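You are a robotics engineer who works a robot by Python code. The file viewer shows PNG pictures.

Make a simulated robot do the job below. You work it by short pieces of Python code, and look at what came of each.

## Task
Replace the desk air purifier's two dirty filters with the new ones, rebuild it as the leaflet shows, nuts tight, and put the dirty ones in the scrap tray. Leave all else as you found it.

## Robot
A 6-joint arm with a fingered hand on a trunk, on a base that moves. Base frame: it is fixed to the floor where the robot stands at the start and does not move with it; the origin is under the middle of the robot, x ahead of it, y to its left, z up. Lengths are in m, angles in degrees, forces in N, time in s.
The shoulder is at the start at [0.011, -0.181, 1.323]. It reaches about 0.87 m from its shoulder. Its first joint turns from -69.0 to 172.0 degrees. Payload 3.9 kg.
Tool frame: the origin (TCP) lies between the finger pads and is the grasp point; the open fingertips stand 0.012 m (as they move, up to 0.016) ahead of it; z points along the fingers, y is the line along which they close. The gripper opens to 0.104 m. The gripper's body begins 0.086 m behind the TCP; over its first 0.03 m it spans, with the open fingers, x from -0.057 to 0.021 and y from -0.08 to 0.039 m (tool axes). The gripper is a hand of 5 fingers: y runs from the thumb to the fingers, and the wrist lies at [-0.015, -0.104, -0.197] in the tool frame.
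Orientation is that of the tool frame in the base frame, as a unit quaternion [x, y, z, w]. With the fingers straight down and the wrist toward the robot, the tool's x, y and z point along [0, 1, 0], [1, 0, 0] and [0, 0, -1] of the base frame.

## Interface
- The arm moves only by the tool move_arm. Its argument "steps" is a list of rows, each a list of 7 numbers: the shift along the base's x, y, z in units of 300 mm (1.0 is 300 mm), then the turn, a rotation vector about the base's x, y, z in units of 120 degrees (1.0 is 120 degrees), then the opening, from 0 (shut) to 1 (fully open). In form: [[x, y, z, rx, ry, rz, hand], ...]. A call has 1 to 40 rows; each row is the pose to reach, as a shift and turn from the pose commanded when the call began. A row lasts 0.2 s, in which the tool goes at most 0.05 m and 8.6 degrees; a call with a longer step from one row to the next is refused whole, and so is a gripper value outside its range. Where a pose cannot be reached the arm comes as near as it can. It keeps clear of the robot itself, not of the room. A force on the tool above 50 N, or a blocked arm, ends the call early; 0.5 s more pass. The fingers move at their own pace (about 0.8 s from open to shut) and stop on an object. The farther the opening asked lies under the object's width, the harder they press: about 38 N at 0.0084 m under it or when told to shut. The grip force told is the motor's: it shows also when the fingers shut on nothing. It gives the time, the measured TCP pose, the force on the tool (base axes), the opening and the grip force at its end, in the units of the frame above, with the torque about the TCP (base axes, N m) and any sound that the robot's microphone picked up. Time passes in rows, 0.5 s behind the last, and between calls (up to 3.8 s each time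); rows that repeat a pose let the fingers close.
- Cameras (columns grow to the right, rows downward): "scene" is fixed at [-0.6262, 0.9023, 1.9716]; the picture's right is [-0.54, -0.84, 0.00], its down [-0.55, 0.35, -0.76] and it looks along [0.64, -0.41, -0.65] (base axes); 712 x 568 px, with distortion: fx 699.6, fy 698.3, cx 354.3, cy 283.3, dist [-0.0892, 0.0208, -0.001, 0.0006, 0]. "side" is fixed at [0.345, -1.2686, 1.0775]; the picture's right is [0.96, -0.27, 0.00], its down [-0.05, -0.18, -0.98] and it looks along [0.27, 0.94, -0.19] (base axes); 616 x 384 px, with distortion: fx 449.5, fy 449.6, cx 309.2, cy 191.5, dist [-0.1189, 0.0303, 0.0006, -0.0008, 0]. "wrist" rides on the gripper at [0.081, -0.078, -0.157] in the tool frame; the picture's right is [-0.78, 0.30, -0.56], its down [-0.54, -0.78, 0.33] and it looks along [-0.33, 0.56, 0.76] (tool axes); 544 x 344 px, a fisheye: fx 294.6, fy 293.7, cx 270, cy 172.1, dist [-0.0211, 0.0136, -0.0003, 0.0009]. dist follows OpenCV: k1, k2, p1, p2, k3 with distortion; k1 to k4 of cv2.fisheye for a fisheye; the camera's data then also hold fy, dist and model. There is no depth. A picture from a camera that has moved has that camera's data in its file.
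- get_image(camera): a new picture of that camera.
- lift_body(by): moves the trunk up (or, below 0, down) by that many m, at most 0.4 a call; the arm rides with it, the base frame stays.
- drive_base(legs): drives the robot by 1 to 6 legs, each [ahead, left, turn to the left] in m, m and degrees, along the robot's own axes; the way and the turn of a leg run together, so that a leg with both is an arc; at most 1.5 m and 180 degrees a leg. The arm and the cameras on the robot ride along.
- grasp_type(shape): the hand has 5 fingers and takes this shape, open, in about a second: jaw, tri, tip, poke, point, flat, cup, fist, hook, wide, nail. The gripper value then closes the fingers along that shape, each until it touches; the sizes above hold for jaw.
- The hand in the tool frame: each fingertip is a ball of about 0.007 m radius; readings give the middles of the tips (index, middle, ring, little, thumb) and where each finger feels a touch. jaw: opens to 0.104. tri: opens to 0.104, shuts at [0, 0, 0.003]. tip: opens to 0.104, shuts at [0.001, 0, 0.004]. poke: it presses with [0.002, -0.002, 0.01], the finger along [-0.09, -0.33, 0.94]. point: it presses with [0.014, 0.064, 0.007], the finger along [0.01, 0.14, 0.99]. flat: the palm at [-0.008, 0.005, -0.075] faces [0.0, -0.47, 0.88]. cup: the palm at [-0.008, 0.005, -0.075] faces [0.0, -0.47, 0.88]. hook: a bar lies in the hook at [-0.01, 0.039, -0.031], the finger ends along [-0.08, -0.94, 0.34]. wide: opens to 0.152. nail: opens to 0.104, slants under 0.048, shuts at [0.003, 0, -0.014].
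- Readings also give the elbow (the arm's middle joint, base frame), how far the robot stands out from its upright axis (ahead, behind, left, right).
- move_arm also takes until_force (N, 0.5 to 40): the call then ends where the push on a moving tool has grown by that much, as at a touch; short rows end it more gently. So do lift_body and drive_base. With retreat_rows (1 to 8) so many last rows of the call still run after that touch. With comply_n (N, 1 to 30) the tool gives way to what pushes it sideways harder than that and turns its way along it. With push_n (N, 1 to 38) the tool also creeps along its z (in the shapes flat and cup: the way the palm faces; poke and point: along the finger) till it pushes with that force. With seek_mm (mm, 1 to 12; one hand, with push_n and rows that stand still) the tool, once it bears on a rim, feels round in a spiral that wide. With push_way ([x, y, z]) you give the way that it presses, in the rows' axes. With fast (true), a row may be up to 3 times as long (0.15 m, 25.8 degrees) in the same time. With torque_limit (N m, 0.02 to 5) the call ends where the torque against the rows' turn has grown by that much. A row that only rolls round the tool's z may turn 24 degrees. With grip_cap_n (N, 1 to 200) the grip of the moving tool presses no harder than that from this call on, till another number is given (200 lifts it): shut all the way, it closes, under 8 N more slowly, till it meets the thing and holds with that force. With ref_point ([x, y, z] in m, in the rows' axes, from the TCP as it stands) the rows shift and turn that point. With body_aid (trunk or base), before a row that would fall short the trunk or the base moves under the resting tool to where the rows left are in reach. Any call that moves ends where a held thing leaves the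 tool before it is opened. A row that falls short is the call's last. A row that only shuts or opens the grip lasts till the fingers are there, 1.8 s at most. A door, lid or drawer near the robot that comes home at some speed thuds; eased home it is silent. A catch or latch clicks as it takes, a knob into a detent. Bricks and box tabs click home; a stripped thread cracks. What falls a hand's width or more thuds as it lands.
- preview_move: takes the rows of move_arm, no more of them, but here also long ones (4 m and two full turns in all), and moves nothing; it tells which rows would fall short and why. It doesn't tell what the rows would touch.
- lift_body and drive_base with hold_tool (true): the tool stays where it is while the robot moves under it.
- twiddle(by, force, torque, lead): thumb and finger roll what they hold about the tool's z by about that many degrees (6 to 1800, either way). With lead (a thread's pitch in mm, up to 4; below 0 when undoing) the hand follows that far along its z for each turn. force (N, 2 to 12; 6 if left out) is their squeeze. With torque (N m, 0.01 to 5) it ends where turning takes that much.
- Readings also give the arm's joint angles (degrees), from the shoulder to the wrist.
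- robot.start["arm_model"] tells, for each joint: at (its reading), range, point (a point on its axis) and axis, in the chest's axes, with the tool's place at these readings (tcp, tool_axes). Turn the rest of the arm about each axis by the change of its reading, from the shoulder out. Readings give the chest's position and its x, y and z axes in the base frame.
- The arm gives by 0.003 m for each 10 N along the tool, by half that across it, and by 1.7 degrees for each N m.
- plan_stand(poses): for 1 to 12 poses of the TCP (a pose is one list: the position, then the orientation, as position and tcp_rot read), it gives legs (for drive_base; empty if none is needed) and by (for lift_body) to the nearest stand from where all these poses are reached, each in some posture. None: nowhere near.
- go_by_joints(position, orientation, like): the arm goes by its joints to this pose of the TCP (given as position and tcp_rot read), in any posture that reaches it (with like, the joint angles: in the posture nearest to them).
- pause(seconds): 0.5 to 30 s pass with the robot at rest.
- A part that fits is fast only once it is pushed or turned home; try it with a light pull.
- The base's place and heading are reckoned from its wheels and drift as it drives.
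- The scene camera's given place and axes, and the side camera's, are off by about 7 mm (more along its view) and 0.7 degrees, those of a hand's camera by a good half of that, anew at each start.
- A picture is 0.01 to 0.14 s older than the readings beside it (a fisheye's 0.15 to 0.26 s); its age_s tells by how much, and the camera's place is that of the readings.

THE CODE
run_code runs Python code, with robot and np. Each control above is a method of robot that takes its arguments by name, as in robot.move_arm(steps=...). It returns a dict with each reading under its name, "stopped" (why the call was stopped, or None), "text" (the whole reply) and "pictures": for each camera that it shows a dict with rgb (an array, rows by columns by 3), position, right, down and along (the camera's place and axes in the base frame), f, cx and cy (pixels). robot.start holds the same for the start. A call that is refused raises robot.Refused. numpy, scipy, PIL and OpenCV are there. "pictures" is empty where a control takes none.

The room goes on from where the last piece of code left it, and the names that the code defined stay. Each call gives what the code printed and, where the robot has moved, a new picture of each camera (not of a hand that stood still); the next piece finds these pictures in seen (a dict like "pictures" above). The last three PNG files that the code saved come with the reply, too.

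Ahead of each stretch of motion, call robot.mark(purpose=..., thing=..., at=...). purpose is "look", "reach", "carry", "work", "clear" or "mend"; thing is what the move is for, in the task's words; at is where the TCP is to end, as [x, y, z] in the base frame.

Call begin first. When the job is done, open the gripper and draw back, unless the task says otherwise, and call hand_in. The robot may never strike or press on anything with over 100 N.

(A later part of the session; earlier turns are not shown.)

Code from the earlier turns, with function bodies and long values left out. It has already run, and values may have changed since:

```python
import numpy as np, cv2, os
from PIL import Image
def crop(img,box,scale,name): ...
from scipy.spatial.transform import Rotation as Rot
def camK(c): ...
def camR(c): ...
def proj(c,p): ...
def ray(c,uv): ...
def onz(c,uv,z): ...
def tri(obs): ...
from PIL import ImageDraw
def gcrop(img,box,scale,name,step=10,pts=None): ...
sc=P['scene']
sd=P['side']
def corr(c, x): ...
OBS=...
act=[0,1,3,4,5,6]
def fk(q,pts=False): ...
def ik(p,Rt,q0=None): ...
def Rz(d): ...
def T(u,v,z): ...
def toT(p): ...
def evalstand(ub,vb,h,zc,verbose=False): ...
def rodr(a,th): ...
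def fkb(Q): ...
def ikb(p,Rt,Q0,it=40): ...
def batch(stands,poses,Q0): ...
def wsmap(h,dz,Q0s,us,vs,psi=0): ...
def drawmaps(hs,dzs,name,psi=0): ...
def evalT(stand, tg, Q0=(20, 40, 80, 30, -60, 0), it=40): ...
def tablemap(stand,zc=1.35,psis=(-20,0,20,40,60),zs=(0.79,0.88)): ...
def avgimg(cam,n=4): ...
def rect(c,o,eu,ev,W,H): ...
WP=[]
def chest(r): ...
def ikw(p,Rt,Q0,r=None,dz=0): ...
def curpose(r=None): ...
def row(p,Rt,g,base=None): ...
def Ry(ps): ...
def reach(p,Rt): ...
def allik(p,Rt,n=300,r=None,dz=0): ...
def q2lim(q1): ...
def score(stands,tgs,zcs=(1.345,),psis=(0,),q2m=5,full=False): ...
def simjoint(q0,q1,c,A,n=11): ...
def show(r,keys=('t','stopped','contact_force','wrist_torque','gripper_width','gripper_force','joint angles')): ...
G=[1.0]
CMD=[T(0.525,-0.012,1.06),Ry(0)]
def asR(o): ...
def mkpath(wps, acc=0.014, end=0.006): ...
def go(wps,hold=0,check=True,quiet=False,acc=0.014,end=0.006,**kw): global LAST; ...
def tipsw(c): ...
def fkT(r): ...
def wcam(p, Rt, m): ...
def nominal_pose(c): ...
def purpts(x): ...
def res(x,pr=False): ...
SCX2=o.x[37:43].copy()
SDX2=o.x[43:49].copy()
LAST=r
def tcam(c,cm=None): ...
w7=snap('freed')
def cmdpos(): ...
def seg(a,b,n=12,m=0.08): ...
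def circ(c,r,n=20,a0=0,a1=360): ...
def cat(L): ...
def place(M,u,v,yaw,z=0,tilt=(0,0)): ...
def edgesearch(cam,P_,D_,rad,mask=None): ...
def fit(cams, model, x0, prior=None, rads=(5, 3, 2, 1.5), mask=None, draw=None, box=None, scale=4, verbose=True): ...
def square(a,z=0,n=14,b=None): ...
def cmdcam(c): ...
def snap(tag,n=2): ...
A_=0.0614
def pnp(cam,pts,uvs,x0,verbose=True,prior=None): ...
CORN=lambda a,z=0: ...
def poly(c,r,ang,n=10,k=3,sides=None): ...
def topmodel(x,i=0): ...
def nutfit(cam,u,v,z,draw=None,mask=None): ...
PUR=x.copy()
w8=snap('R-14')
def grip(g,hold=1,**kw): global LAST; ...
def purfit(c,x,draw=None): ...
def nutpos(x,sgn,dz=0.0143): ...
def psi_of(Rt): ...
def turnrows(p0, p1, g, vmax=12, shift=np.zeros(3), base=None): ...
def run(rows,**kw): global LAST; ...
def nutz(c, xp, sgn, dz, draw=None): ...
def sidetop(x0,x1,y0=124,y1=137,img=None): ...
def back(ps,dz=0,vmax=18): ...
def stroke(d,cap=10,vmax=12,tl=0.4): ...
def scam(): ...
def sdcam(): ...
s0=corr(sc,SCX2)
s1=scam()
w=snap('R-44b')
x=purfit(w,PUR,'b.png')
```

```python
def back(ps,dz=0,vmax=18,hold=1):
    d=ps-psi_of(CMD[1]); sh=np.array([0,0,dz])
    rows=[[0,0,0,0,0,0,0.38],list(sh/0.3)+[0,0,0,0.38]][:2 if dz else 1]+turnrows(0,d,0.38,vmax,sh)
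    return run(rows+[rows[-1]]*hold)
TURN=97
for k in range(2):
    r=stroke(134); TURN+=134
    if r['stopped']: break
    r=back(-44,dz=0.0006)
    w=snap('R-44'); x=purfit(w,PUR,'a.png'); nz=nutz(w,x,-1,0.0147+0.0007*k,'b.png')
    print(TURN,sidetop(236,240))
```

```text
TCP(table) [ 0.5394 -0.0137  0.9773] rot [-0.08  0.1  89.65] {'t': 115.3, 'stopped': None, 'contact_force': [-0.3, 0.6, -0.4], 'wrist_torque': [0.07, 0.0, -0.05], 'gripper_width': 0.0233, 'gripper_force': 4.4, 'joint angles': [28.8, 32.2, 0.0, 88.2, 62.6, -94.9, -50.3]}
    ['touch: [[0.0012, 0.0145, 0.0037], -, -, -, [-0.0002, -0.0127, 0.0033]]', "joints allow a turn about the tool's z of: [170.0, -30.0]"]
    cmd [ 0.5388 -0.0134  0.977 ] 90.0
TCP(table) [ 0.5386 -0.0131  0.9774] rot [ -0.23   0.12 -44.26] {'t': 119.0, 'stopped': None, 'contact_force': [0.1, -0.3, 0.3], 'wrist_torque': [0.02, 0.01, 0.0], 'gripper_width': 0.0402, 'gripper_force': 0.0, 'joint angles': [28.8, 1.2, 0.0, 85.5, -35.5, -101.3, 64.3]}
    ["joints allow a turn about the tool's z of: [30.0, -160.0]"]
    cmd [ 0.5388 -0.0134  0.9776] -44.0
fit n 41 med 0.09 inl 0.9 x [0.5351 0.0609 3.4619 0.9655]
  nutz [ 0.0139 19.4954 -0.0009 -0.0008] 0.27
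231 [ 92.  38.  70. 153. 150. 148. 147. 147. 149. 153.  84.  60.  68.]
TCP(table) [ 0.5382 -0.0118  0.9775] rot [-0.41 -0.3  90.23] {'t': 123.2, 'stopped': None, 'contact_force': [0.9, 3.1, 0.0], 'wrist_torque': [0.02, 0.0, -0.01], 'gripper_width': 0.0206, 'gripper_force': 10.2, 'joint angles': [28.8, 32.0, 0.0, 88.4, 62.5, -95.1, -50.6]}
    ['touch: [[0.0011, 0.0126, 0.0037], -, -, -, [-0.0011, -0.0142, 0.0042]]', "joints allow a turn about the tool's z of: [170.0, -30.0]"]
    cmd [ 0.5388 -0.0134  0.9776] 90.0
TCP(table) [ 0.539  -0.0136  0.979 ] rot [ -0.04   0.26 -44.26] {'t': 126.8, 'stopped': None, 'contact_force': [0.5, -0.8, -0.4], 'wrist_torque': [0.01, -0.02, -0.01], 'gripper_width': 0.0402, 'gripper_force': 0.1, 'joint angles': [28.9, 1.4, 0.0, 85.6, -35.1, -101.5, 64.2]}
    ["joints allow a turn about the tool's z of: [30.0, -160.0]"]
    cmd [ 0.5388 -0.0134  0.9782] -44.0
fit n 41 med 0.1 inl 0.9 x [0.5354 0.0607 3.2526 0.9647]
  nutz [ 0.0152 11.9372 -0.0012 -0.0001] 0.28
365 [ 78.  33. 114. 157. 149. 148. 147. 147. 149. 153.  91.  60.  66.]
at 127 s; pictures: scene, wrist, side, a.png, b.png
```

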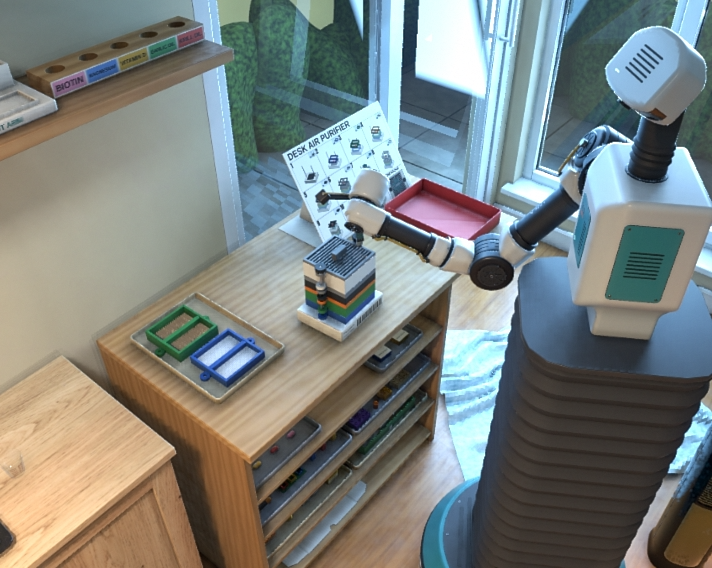

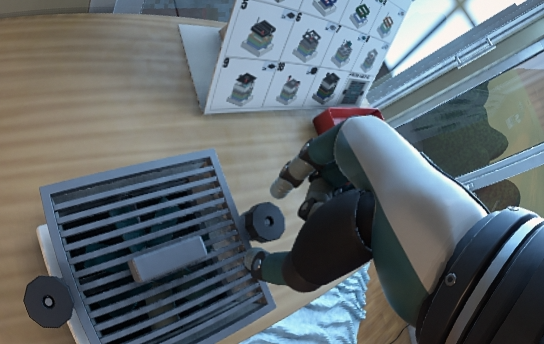

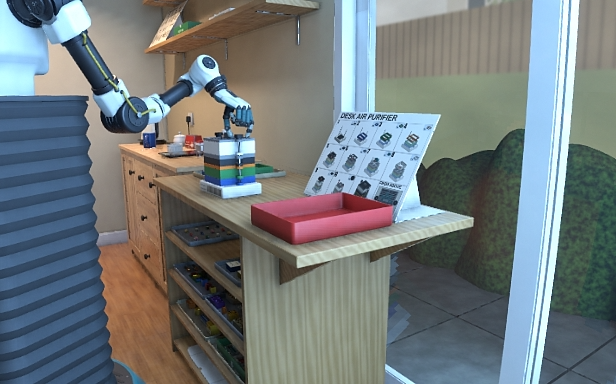

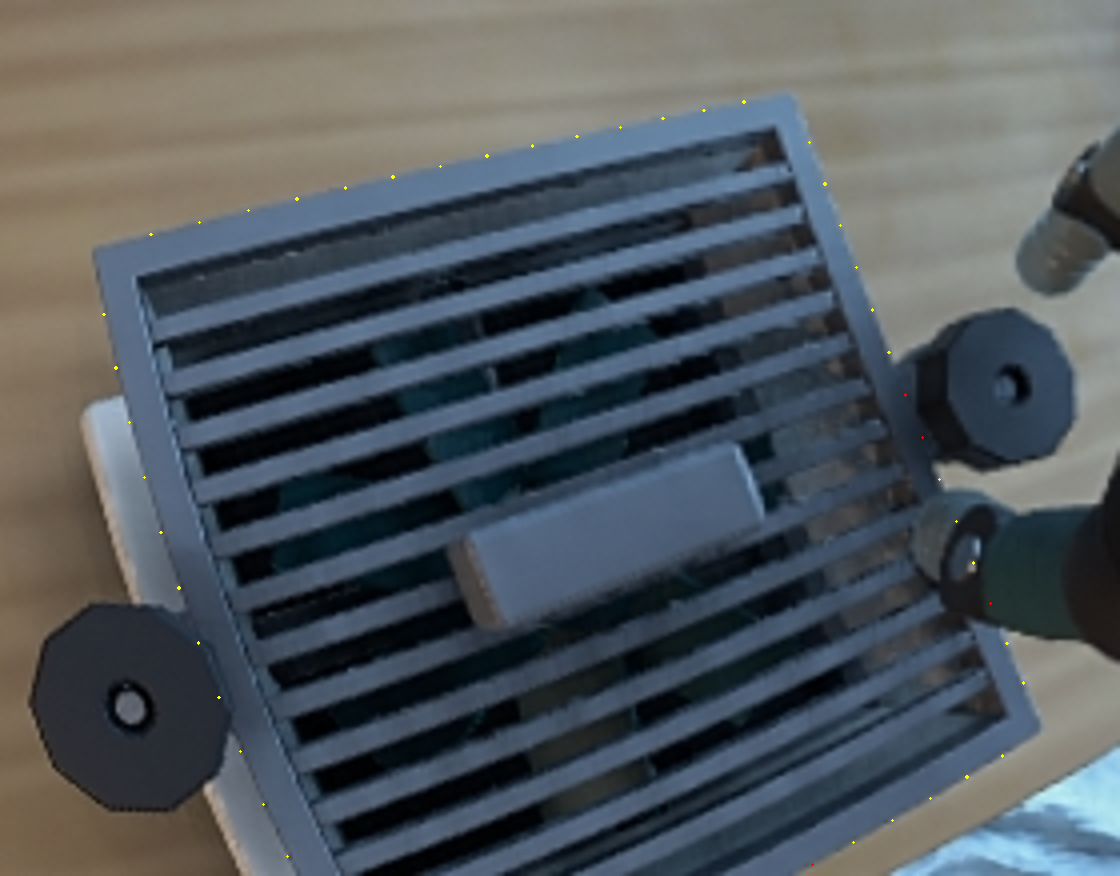

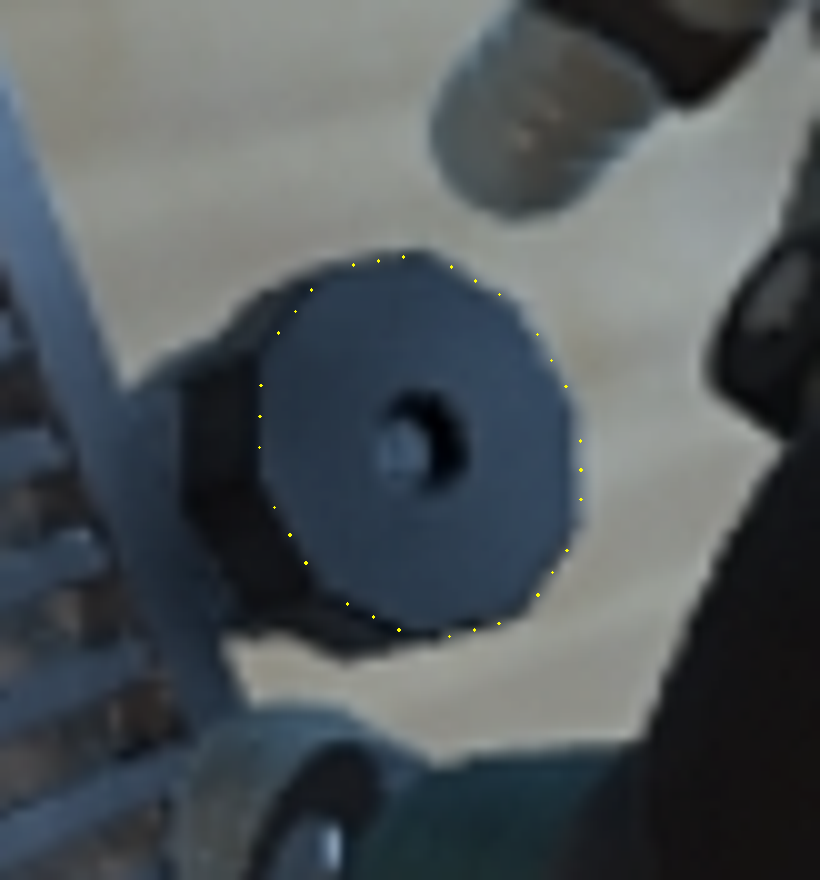

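```python
def pull(h=0.004,f=2.5):
    p0=CMD[0].copy()
    r=run([[0,0,h*k/4/0.3,0,0,0,G[0]] for k in (1,2,3,4)]+[[0,0,h/0.3,0,0,0,G[0]]],until_force=f)
    return r,p0
def backto(ps,uvz,vmax=20,hold=1):
    Rt=Ry(psi_of(CMD[1])); sh=T(*uvz)-CMD[0]; d=ps-psi_of(CMD[1])
    rows=[[0,0,0,0,0,0,0.38],list(sh/0.3)+[0,0,0,0.38]]+turnrows(0,d,0.38,vmax,sh)
    return run(rows+[rows[-1]]*hold)
r=stroke(140,vmax=14); TURN+=140
r,p0=pull()
w=snap('pull'); gcrop(w['rgb'],(220,170,320,270),9,'b.png')
```

```text
TCP(table) [ 0.5394 -0.013   0.9796] rot [-0.08 -0.54 96.05] {'t': 130.4, 'stopped': None, 'contact_force': [1.8, 2.8, 0.5], 'wrist_torque': [0.03, 0.0, -0.01], 'gripper_width': 0.0229, 'gripper_force': 10.2, 'joint angles': [31.0, 31.7, 0.0, 85.2, 64.2, -98.2, -56.6]}
    ['touch: [[0.0007, 0.0129, 0.0035], -, -, -, [-0.0014, -0.0128, 0.0022]]', "joints allow a turn about the tool's z of: [170.0, -20.0]"]
    cmd [ 0.5388 -0.0134  0.9782] 96.0
TCP(table) [ 0.5396 -0.013   0.9799] rot [-0.31 -0.23 95.58] {'t': 131.8, 'stopped': "stopped in row 4: the force on the tool changed by as much as was asked; the commanded pose now lies on the row's line, as far along as the tool got", 'contact_force': [0.5, 1.7, -0.1], 'wrist_torque': [0.01, 0.01, -0.03], 'gripper_width': 0.023, 'gripper_force': 10.0, 'joint angles': [31.2, 31.5, 0.0, 85.1, 63.9, -98.3, -56.4]}
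    ['touch: [[0.0008, 0.0127, 0.0045], -, -, -, [-0.0011, -0.0131, 0.0019]]', "joints allow a turn about the tool's z of: [170.0, -20.0]", "stopped in row 4: the force on the tool changed by as much as was asked; the commanded pose now lies on the row's line, as far along as the tool got"]
    cmd [ 0.5388 -0.0134  0.9791] 96.0
at 132 s; pictures: scene, wrist, side, b.png
```

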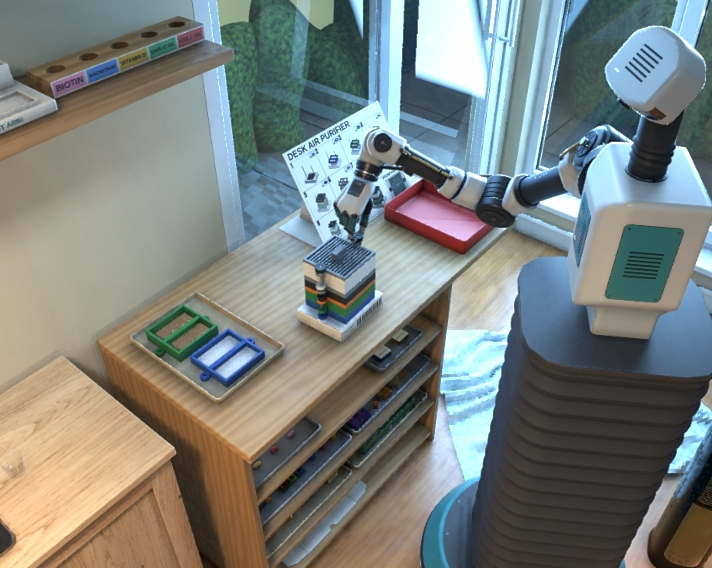

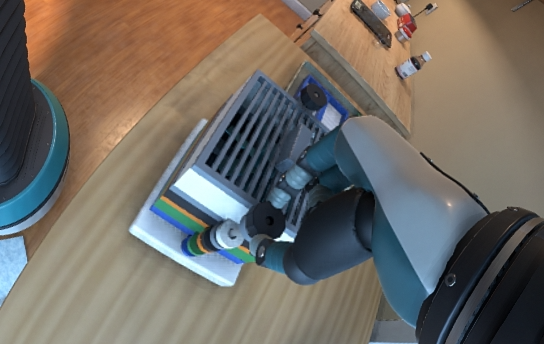

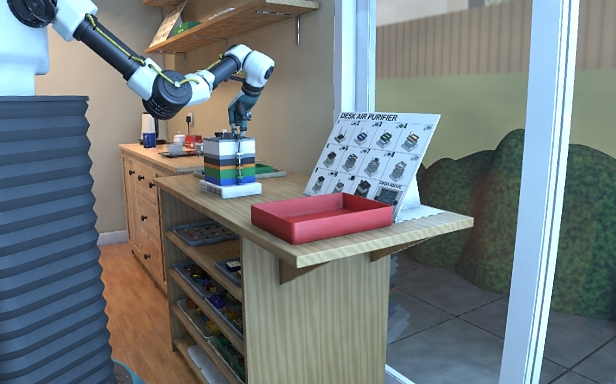

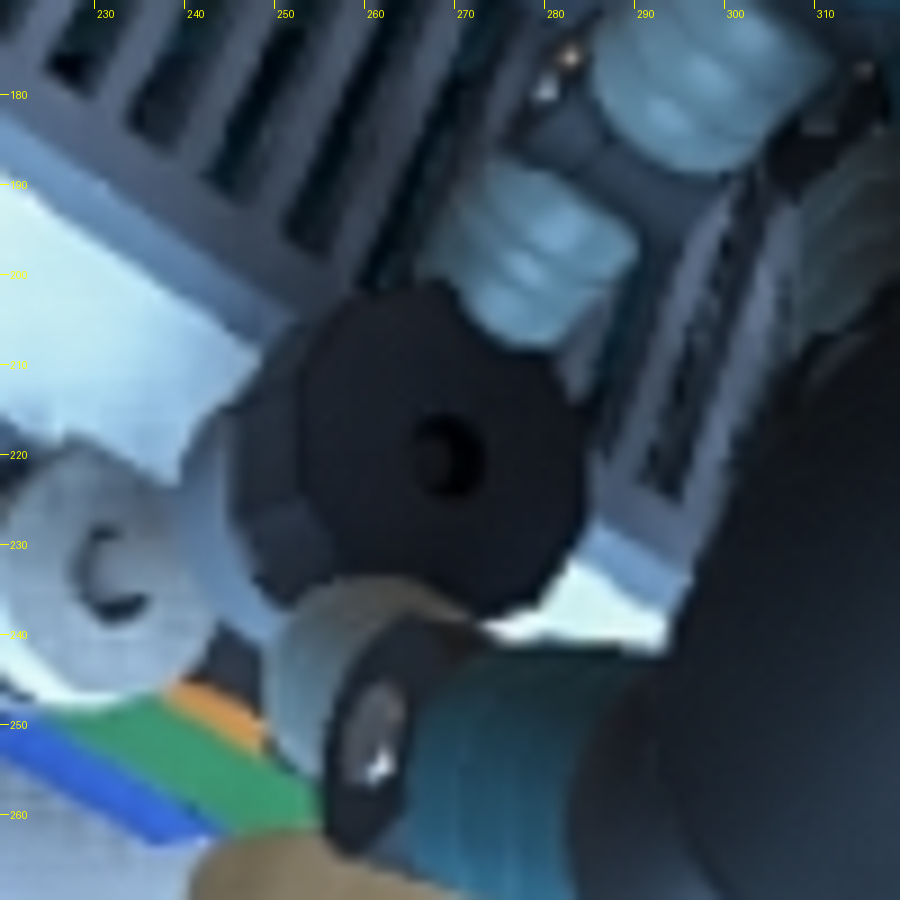

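```python
NR=np.array([0.5388,-0.0128])
def show2(r): print('  t',r['t'],r['stopped'] and r['stopped'][:30],'F',r['contact_force'],'T',r['wrist_torque'],'w',r['gripper_width'],r['gripper_force'],toT(r['position']))
_show=show
for k in range(3):
    show=lambda r:None
    r=backto(-50,(*NR,0.977+0.001*TURN/360+0.0002))
    w=snap('R-50'); x=purfit(w,PUR); nz=nutz(w,x,-1,0.0140+0.001*TURN/360,'b.png'); print(TURN,sidetop(236,240))
    r=stroke(144,vmax=14); TURN+=144; show2(r)
    if r['stopped']: break
r,p0=pull(); show2(r); show=_show
```

```text
cmd [ 0.5388 -0.0128  0.9786] -50.0
fit n 38 med 0.13 inl 0.87 x [0.5358 0.0607 2.9661 0.9658]
  nutz [ 0.0157 10.0646 -0.0011  0.    ] 0.24
505 [ 71.  32. 100. 158. 149. 148. 147. 147. 150. 146.  84.  62.  69.]
    cmd [ 0.5388 -0.0128  0.9786] 94.0
  t 139.3 None F [0.6, 0.3, 0.0] T [0.01, 0.0, -0.04] w 0.0242 9.7 [ 0.5394 -0.013   0.9797]
    cmd [ 0.5388 -0.0128  0.979 ] -50.0
fit n 35 med 0.1 inl 0.94 x [0.5363 0.0607 2.7434 0.9653]
  nutz [ 0.0159  5.1061 -0.0011 -0.0001] 0.27
649 [ 49.  30. 126. 156. 149. 147. 147. 146. 151. 141.  78.  61.  69.]
    cmd [ 0.5388 -0.0128  0.979 ] 94.0
  t 146.6 None F [1.2, -1.1, -0.2] T [0.0, 0.03, 0.01] w 0.0237 8.9 [ 0.5388 -0.0124  0.98  ]
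    cmd [ 0.5388 -0.0128  0.9794] -50.0
fit n 38 med 0.15 inl 0.89 x [0.535  0.0605 3.6336 0.965 ]
  nutz [ 0.0163  3.463  -0.0012 -0.0001] 0.26
793 [ 50.  29. 137. 156. 149. 147. 147. 147. 153. 137.  73.  54.  59.]
    cmd [ 0.5388 -0.0128  0.9794] 94.0
  t 154.5 None F [2.3, -1.8, 0.2] T [-0.01, -0.03, -0.03] w 0.0239 9.6 [ 0.5389 -0.0124  0.9802]
    cmd [ 0.5388 -0.0128  0.98  ] 94.0
  t 155.8 stopped in row 4: the force on F [0.6, 0.7, -0.4] T [0.0, -0.02, -0.01] w 0.0238 9.9 [ 0.5399 -0.012   0.9792]
at 156 s; pictures: scene, wrist, side, b.png
```

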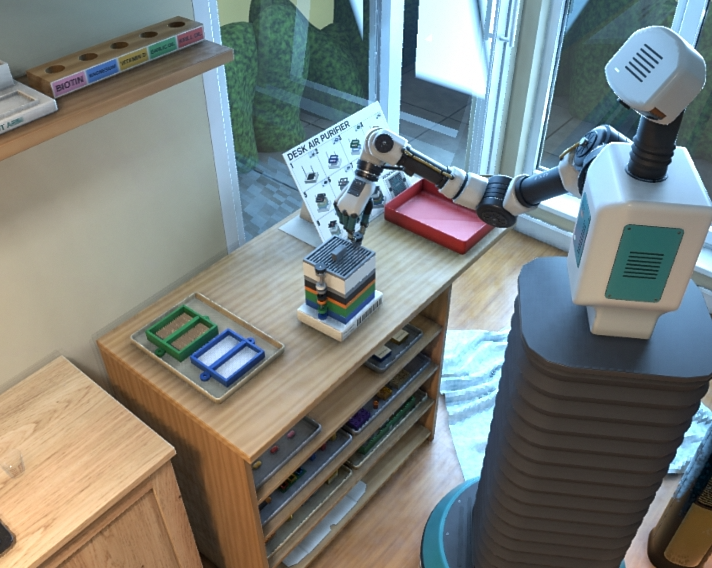

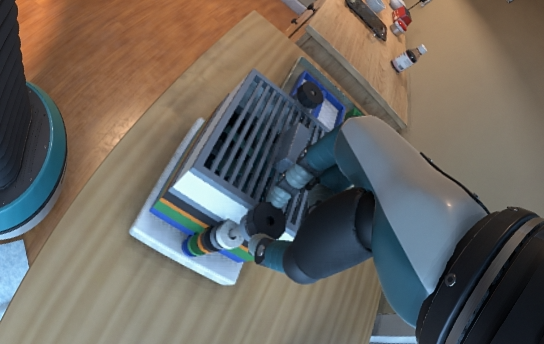

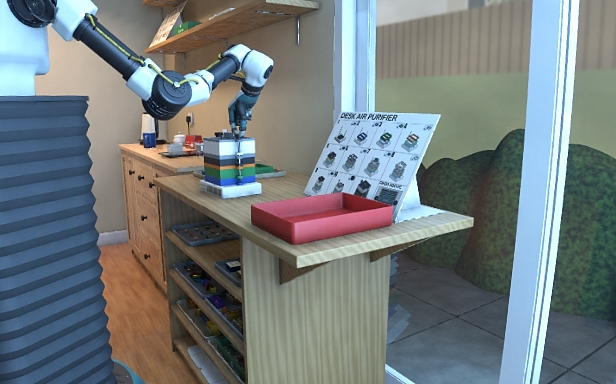

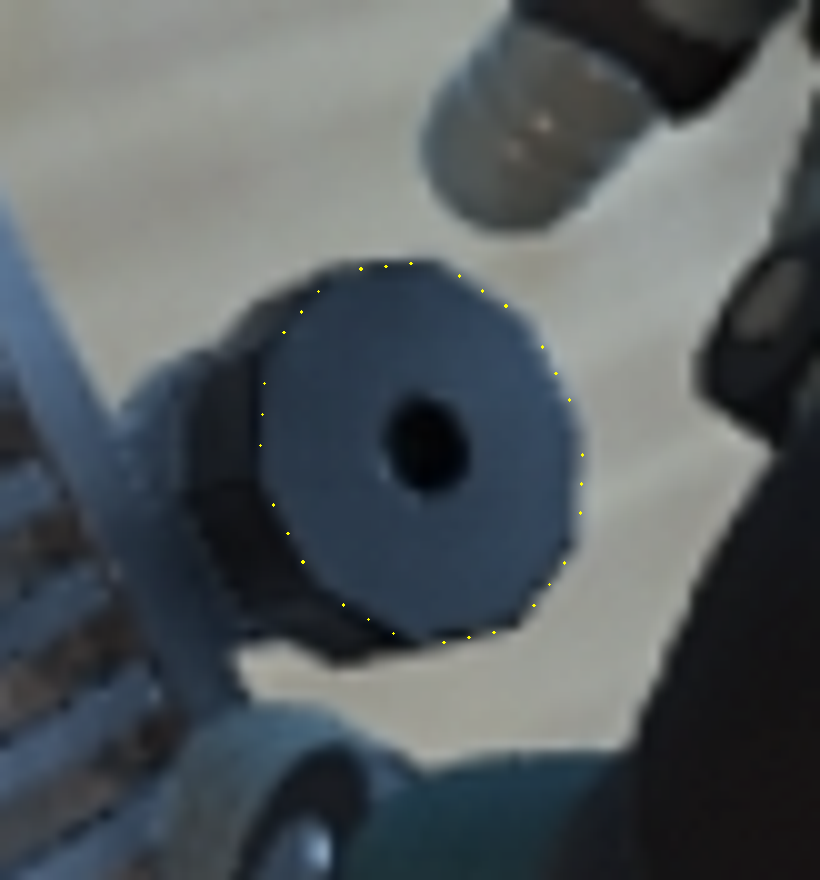

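```python
def undo(N,sgn,ps0,dps,nstroke,z0=0.9772):
    global TURN,show,x,w
    show=lambda r:None
    for k in range(nstroke):
        r=backto(ps0,(*N,z0+0.001*TURN/360))
        w=snap('s'); x=purfit(w,PUR); nz=nutz(w,x,sgn,0.0140+0.001*TURN/360,'b.png'); print(TURN,sidetop(236,240) if sgn<0 else sidetop(216,220))
        if np.linalg.norm(nutpos(x,sgn)[:2]-N)>0.003: print('purifier off?',nutpos(x,sgn)); show=_show; return None
        r=stroke(dps,vmax=14); TURN+=dps; show2(r)
        if r['stopped']: show=_show; return None
    r,p0=pull(); show2(r); show=_show
    return r['stopped'] is None
for j in range(2):
    fr=undo(NR,-1,-50,144,3)
    print('free',fr,TURN)
    if fr is not False: break
```

```text
cmd [ 0.5388 -0.0128  0.9798] -50.0
fit n 39 med 0.14 inl 0.87 x [0.5351 0.0608 3.4417 0.9643]
  nutz [ 0.0165 34.5976 -0.0012 -0.0002] 0.28
937 [ 36.  53. 163. 151. 148. 148. 148. 148. 155. 121.  63.  66.  69.]
    cmd [ 0.5388 -0.0128  0.9798] 94.0
  t 163.4 None F [-0.1, 1.4, 0.4] T [-0.01, 0.01, -0.05] w 0.0233 10.3 [ 0.5383 -0.0122  0.9803]
    cmd [ 0.5388 -0.0128  0.9802] -50.0
fit n 39 med 0.15 inl 0.85 x [0.5359 0.0607 3.143  0.9656]
  nutz [ 0.017  29.8085 -0.0011 -0.0002] 0.26
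1081 [ 38.  49. 155. 153. 149. 148. 147. 148. 156. 113.  55.  63.  66.]
    cmd [ 0.5388 -0.0128  0.9802] 94.0
  t 170.7 None F [2.5, -0.3, 1.4] T [0.0, -0.05, -0.01] w 0.0237 10.1 [ 0.5393 -0.0125  0.98  ]
    cmd [ 0.5388 -0.0128  0.9806] -50.0
fit n 38 med 0.1 inl 0.89 x [0.5367 0.0607 2.0136 0.9659]
  nutz [ 0.0178 17.9369 -0.0011 -0.    ] 0.27
1225 [ 30.  58. 164. 152. 149. 148. 148. 148. 153. 103.  58.  71.  74.]
    cmd [ 0.5388 -0.0128  0.9806] 94.0
  t 178.0 None F [-1.1, -0.7, 0.2] T [-0.02, 0.05, -0.01] w 0.0218 9.9 [ 0.5378 -0.0119  0.9812]
    cmd [ 0.5387 -0.0128  0.9818] 94.0
  t 179.4 stopped in row 4: the force on F [-2.3, -2.4, -0.3] T [-0.02, 0.02, -0.02] w 0.0214 10.2 [ 0.5381 -0.0118  0.9815]
free False 1369
    cmd [ 0.5388 -0.0128  0.981 ] -50.0
fit n 40 med 0.11 inl 0.92 x [0.5368 0.0609 1.6761 0.9652]
  nutz [ 0.018   9.1182 -0.001  -0.    ] 0.26
1369 [ 28. 121. 157. 150. 148. 148. 147. 148. 152. 107.  58.  69.  64.]
    cmd [ 0.5388 -0.0128  0.981 ] 94.0
  t 188.2 None F [-1.1, 0.4, 1.8] T [0.0, -0.02, 0.05] w 0.0227 7.9 [ 0.5388 -0.0122  0.9802]
    cmd [ 0.5388 -0.0128  0.9814] -50.0
fit n 40 med 0.13 inl 0.9 x [0.5356 0.0612 3.2463 0.9665]
  nutz [ 0.0182 34.465  -0.0009 -0.0005] 0.27
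1513 [ 33. 112. 159. 150. 149. 148. 148. 149. 151.  99.  54.  60.  58.]
    cmd [ 0.5388 -0.0128  0.9814] 94.0
  t 196.5 None F [0.2, 0.1, -0.3] T [-0.01, -0.01, 0.04] w 0.0239 10.4 [ 0.5392 -0.0124  0.9817]
    cmd [ 0.5388 -0.0128  0.9818] -50.0
fit n 40 med 0.09 inl 0.9 x [0.5353 0.0608 3.4109 0.9659]
  nutz [ 0.0184  6.0279 -0.0014  0.    ] 0.32
1657 [ 30. 146. 155. 150. 149. 149. 147. 149. 150. 102.  61.  68.  62.]
    cmd [ 0.5388 -0.0128  0.9818] 94.0
  t 204.0 None F [0.1, 0.7, 0.6] T [-0.02, 0.0, -0.03] w 0.0255 9.7 [ 0.5394 -0.0125  0.9822]
    cmd [ 0.5388 -0.0128  0.9858] 94.0
  t 205.1 None F [-0.5, 0.4, -0.3] T [0.04, 0.01, 0.0] w 0.0255 10.4 [ 0.5374 -0.0136  0.9841]
free True 1801
at 205 s; pictures: scene, wrist, side, b.png
```

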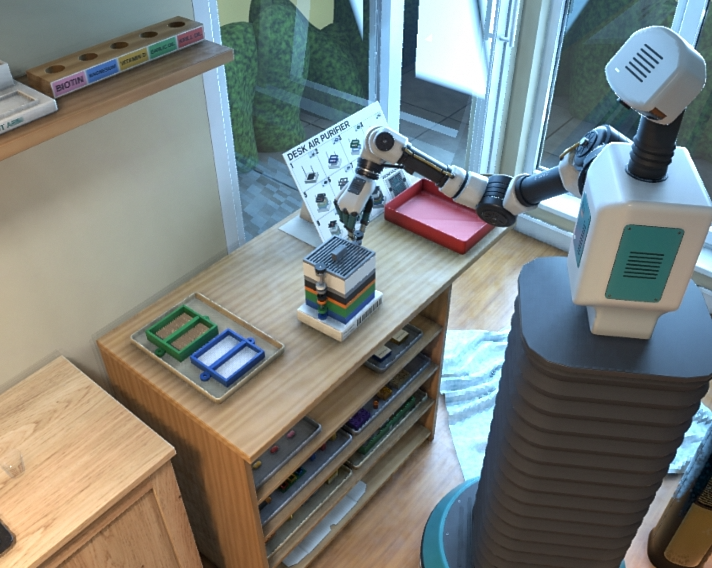

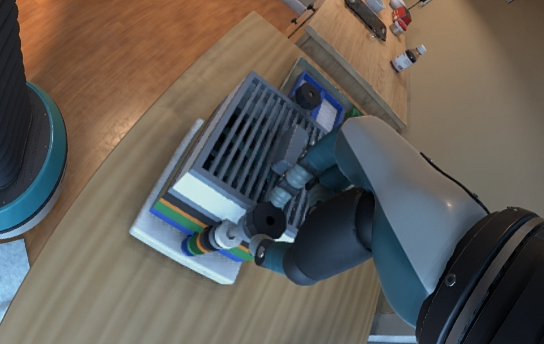

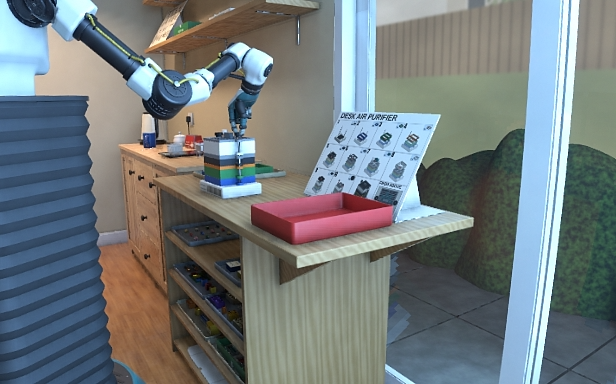

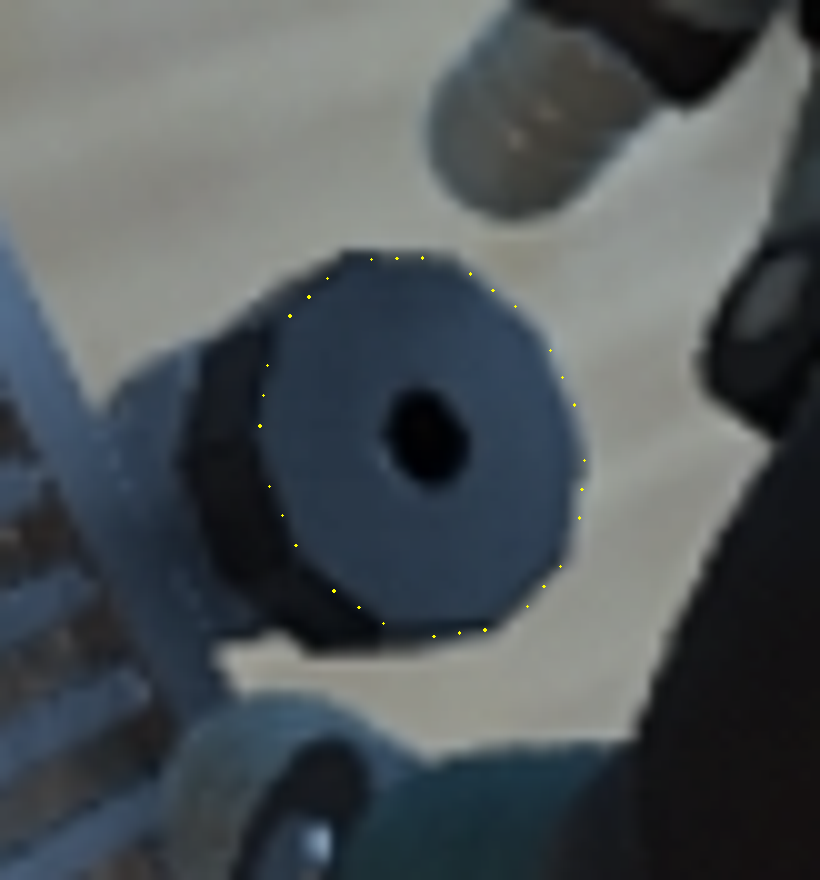

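```python
s0=corr(sc,SCX2); d0=corr(sd,SDX2)
for n in ('basebot-+','base--','base-+','tab--','tr++','tr+-','tr--','tr-+','lfTL','lfTR','lfN1'):
    p,e=tri([(s0,OBS[n]['sc']),(d0,OBS[n]['sd'])]); print(n,toT(p),e)
for n,uv in [('tabFL',(251,461)),('tabBL',(97,340)),('tabFR',(516.5,217.7)),('stand1',(279,229)),('stand2',(322,247))]: print(n,toT(onz(s0,uv,0.785)[0]))
def ortho(c,z,u0,u1,v0,v1,res=0.001):
    return rect(c,T(u1,v1,z),T(0,v0-v1,0),T(u0-u1,0,0),int((v1-v0)/res),int((u1-u0)/res))
def gortho(c,z,u0,u1,v0,v1,name,res=0.001,step=0.05,lines=True):
    im=Image.fromarray(ortho(c,z,u0,u1,v0,v1,res)); d=ImageDraw.Draw(im)
    for v in np.arange(np.ceil(v0/step)*step,v1,step):
        X=(v1-v)/res; d.line([(X,0),(X,im.height if lines else 8)],fill=(255,255,0) if not lines else (200,200,90)); d.text((X+2,2),'%.3f'%v,fill=(255,255,0))
    for u in np.arange(np.ceil(u0/step)*step,u1,step):
        Y=(u1-u)/res; d.line([(0,Y),(im.width if lines else 8,Y)],fill=(255,255,0) if not lines else (200,200,90)); d.text((2,Y+2),'%.3f'%u,fill=(255,255,0))
    if name: im.save(name)
    return im
gortho(s0,0.785,0.35,0.95,-0.62,0.55,'a.png')
w=snap('nutR held'); gcrop(w['rgb'],(220,170,320,270),9,'b.png')
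```

```text
basebot-+ [0.46   0.151  0.7882] [array([0.2, 0.4]), array([ 0.2, -0.2])]
base-- [ 0.4603 -0.0247  0.8204] [array([0.1, 0.3]), array([ 0.2, -0.2])]
base-+ [0.4609 0.1497 0.8193] [array([0.1, 0.2]), array([ 0.1, -0.1])]
tab-- [ 0.392  -0.596   0.7826] [array([0.9, 1.7]), array([ 2. , -2.1])]
tr++ [ 0.6995 -0.3364  0.8301] [array([0.3, 1. ]), array([ 0.7, -0.9])]
tr+- [ 0.7003 -0.5354  0.8318] [array([0.3, 1.1]), array([ 0.9, -1.2])]
tr-- [ 0.4203 -0.5354  0.8316] [array([0.7, 1.6]), array([ 1.7, -1.8])]
tr-+ [ 0.4199 -0.3379  0.8322] [array([0.6, 1.2]), array([ 1.1, -1.1])]
lfTL [ 0.8727 -0.102   1.0448] [array([0. , 0.1]), array([ 0. , -0.1])]
lfTR [ 0.8773 -0.5225  1.046 ] [array([0. , 0.2]), array([ 0.1, -0.2])]
lfN1 [ 0.7452 -0.426   0.8271] [array([0.3, 1.1]), array([ 0.7, -1. ])]
tabFL [0.3782 0.5257 0.785 ]
tabBL [0.9234 0.5207 0.785 ]
tabFR [ 0.397  -0.5989  0.785 ]
stand1 [ 0.9051 -0.0999  0.785 ]
stand2 [ 0.7495 -0.1144  0.785 ]
at 205 s; pictures: a.png, b.png
```

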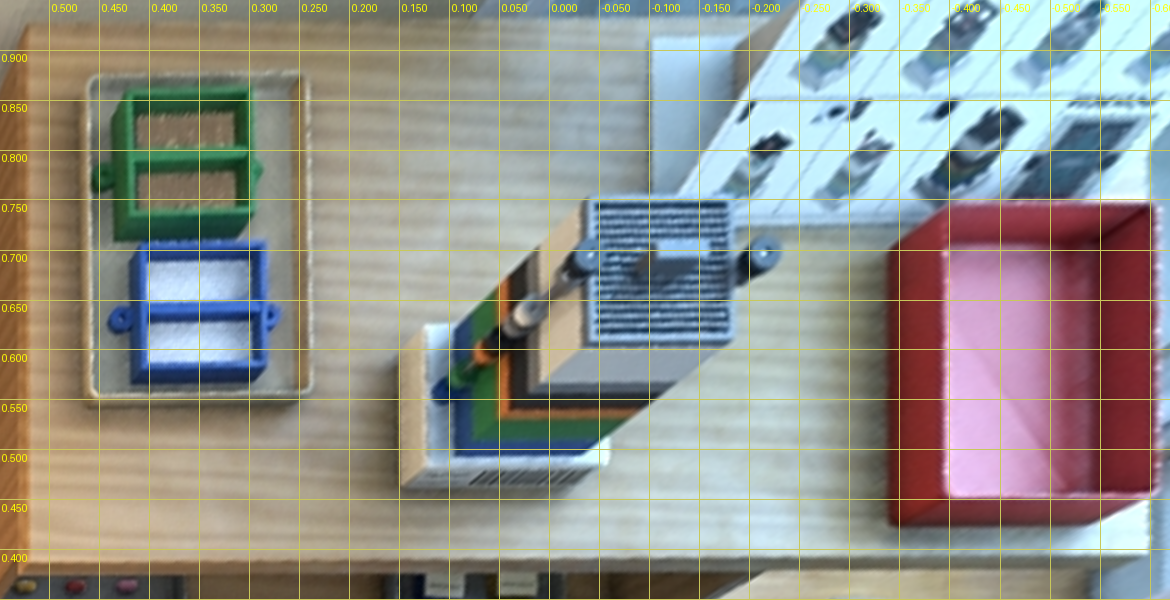

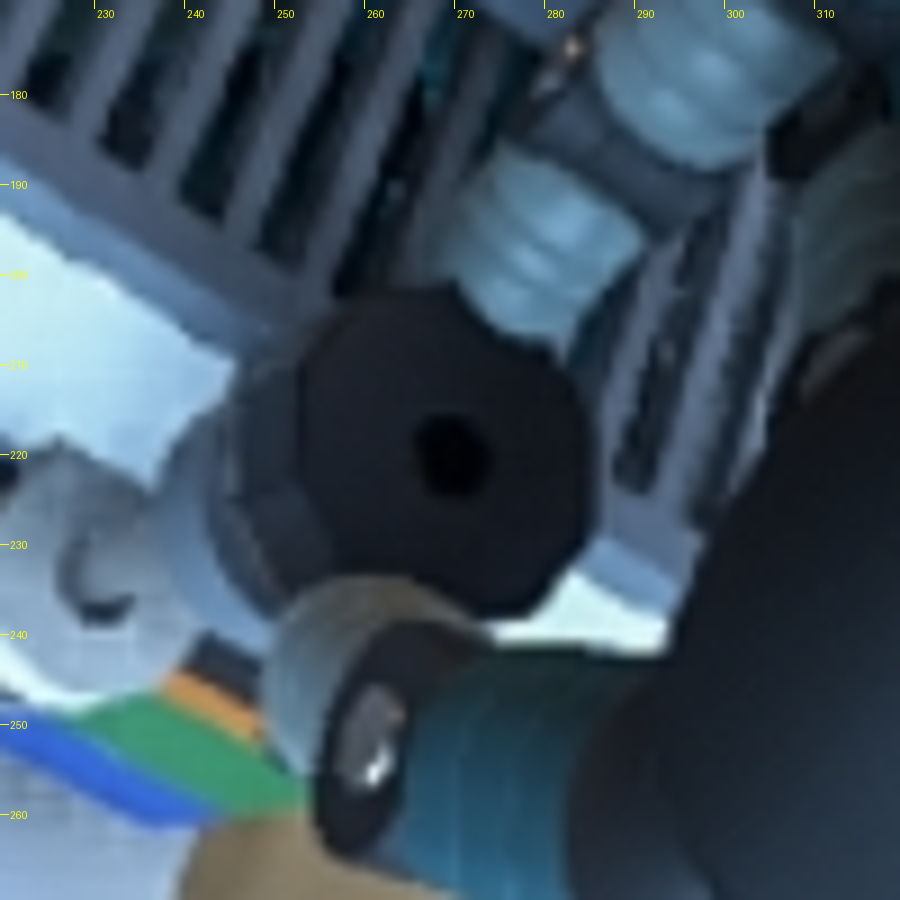

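```python
def iktrace(wps,verbose=True):
    rows,_,_,_=mkpath(wps); q=np.array(LAST['joint angles'])[act]; out=[]
    for rw in rows:
        p=CMD[0]+np.array(rw[:3])*0.3; Rt=Rot.from_rotvec(np.array(rw[3:6])*120,degrees=True).as_matrix()@CMD[1]
        Q,e,s,PP=ikw(p,Rt,q); dq=np.abs(Q[0]-q).max(); q=Q[0]; out.append((e[0],s[0],dq,q[1]))
    out=np.array(out); print('ik: rows',len(rows),'max err %.4f min s %.3f max dq %.0f q2 %.0f..%.0f'%(out[:,0].max(),out[:,1].min(),out[1:,2].max(),out[:,3].min(),out[:,3].max())); return out
NSP={'R':(0.50,-0.262),'L':(0.435,-0.262)}
wps=[((*NR,1.008),94,0.15,0.012,0.008),((0.535,-0.10,1.0),45,0.15,0.045,0.05),((0.515,-0.20,0.90),5,0.15,0.045,0.05),((*NSP['R'],0.84),-10,0.15,0.04,0.02),((*NSP['R'],0.812),-10,0.15,0.02)]
o_=iktrace(wps)
assert o_[:,1].min()>0.03
robot.mark(purpose="carry",thing="right thumb nut",at=list(T(*NSP['R'],0.80)))
r=go(wps)
r=go([((*NSP['R'],0.792),-10,0.15,0.003)],until_force=2.0)
```

```text
ik: rows 18 max err 0.0000 min s 0.051 max dq 10 q2 33..58
TCP(table) [ 0.4986 -0.2635  0.8128] rot [  0.07  -0.09 -10.06] {'t': 209.2, 'stopped': None, 'contact_force': [0.5, -0.9, -0.2], 'wrist_torque': [0.0, -0.01, 0.0], 'gripper_width': 0.0231, 'gripper_force': 10.2, 'joint angles': [-19.3, 43.8, 0.0, 93.8, 9.3, -50.2, 61.0]}
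    ['touch: [[0.001, 0.0138, 0.0049], -, -, -, [-0.0009, -0.0132, 0.0023]]', "joints allow a turn about the tool's z of: [140.0, -120.0]"]
    cmd [ 0.5   -0.262  0.812] rows 18
TCP(table) [ 0.4991 -0.2637  0.7958] rot [  0.07  -0.09 -10.06] {'t': 211.3, 'stopped': "stopped in row 7: the force on the tool changed by as much as was asked; the commanded pose now lies on the row's line, as far along as the tool got", 'contact_force': [0.0, -0.4, -0.1], 'wrist_torque': [0.05, 0.01, -0.02], 'gripper_width': 0.0221, 'gripper_force': 10.6, 'joint angles': [-17.3, 40.8, 0.0, 90.3, 7.9, -48.4, 58.8]}
    ['touch: [[0.001, 0.0143, 0.0038], -, -, -, [-0.0027, -0.013, 0.0028]]', "joints allow a turn about the tool's z of: [130.0, -110.0]", "stopped in row 7: the force on the tool changed by as much as was asked; the commanded pose now lies on the row's line, as far along as the tool got"]
    cmd [ 0.5    -0.2621  0.795 ] rows 7
at 211 s; pictures: scene, wrist, side
```

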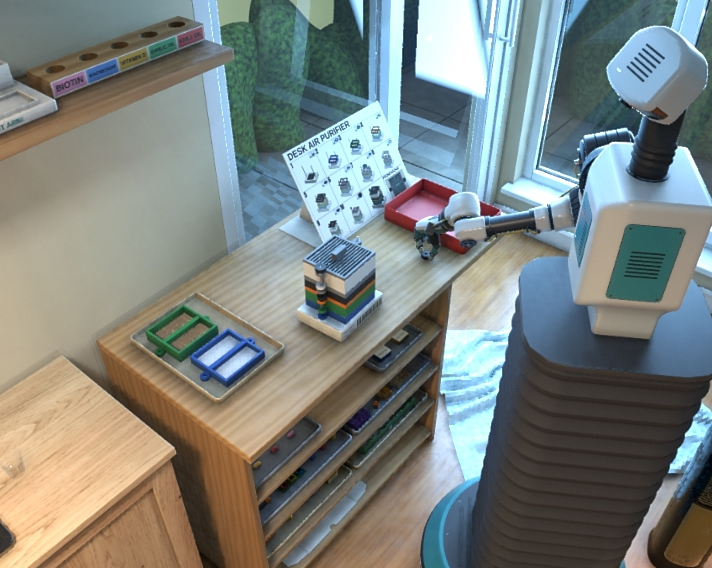

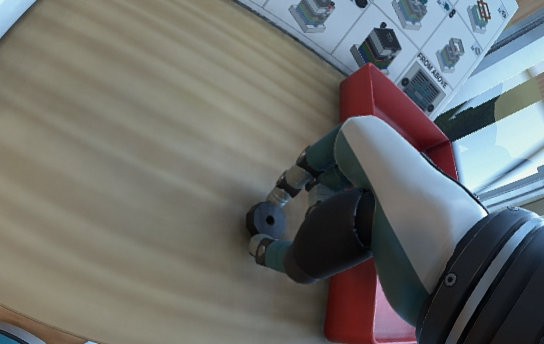

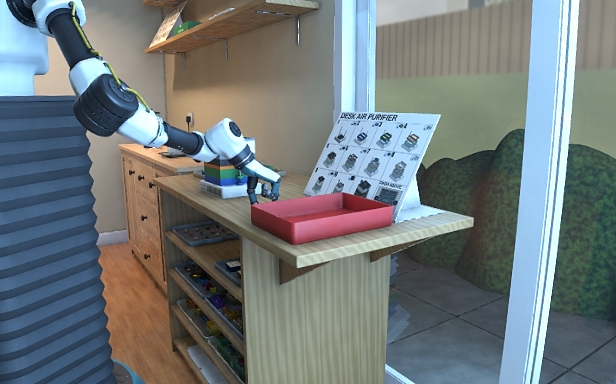

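```python
ZNUT=0.795
NL=nutpos([0.5352,0.0604,3.4,0.9648],1)[:2]; print(NL)
robot.mark(purpose="clear",thing="right thumb nut",at=list(T(*NSP['R'],0.83)))
r=grip(0.38)
w=snap('nutR down'); gcrop(w['rgb'],(220,170,320,270),9,'c.png')
robot.mark(purpose="reach",thing="left thumb nut",at=list(T(*NL,0.977)))
wps=[((*NSP['R'],0.84),-10,0.38,0.03,0.02),((0.515,-0.18,0.92),0,0.38,0.045,0.05),((0.53,-0.08,1.025),10,0.38,0.045,0.05),((0.53,0.11,1.025),21.4,0.38,0.045,0.03),((*NL,0.995),21.4,0.38,0.02)]
o_=iktrace(wps); assert o_[:,1].min()>0.03
r=go(wps,hold=2)
w=snap('aboveL'); x=purfit(w,[0.5352,0.0604,3.4,0.9648],'a.png'); print(nutpos(x,1)); nutfit(w['cam'],*nutpos(x,1,0.0137),draw='b.png')
```

```text
[0.5309 0.133 ]
TCP(table) [ 0.5004 -0.2626  0.7951] rot [  0.07  -0.09 -10.06] {'t': 213.6, 'stopped': None, 'contact_force': [0.5, 0.2, -0.1], 'wrist_torque': [0.0, 0.03, -0.02], 'gripper_width': 0.0397, 'gripper_force': 0.0, 'joint angles': [-17.0, 40.7, 0.0, 90.0, 7.9, -48.3, 58.5]}
    ['mean force: [0.02, 0.0, 0.06]', "joints allow a turn about the tool's z of: [130.0, -110.0]"]
   tips [[-0.0001, 0.0271, 0.0043], [-0.0093, -0.0037, -0.0472], [-0.0251, -0.0081, -0.0564], [-0.0362, -0.0078, -0.0627], [0.0, -0.0284, 0.0022]]
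ik: rows 15 max err 0.0000 min s 0.063 max dq 9 q2 -6..49
TCP(table) [0.5311 0.1347 0.9962] rot [-0.14  0.19 21.06] {'t': 217.7, 'stopped': None, 'contact_force': [-0.1, -0.9, -0.9], 'wrist_torque': [0.02, -0.04, -0.02], 'gripper_width': 0.0397, 'gripper_force': 0.1, 'joint angles': [30.9, -6.3, 0.0, 91.1, -12.8, -85.5, 8.9]}
    ['mean force: [0.02, -0.04, 0.04]', "joints allow a turn about the tool's z of: [110.0, -120.0]"]
    cmd [0.5309 0.133  0.995 ] rows 17
fit n 26 med 0.07 inl 0.96 x [0.5337 0.0595 3.6336 0.964 ]
[0.5291 0.1321 0.9783]
  nut [0.5289 0.1318 4.7825 0.0137 0.0019] 0.34
at 218 s; pictures: scene, wrist, side, c.png, a.png, b.png
```

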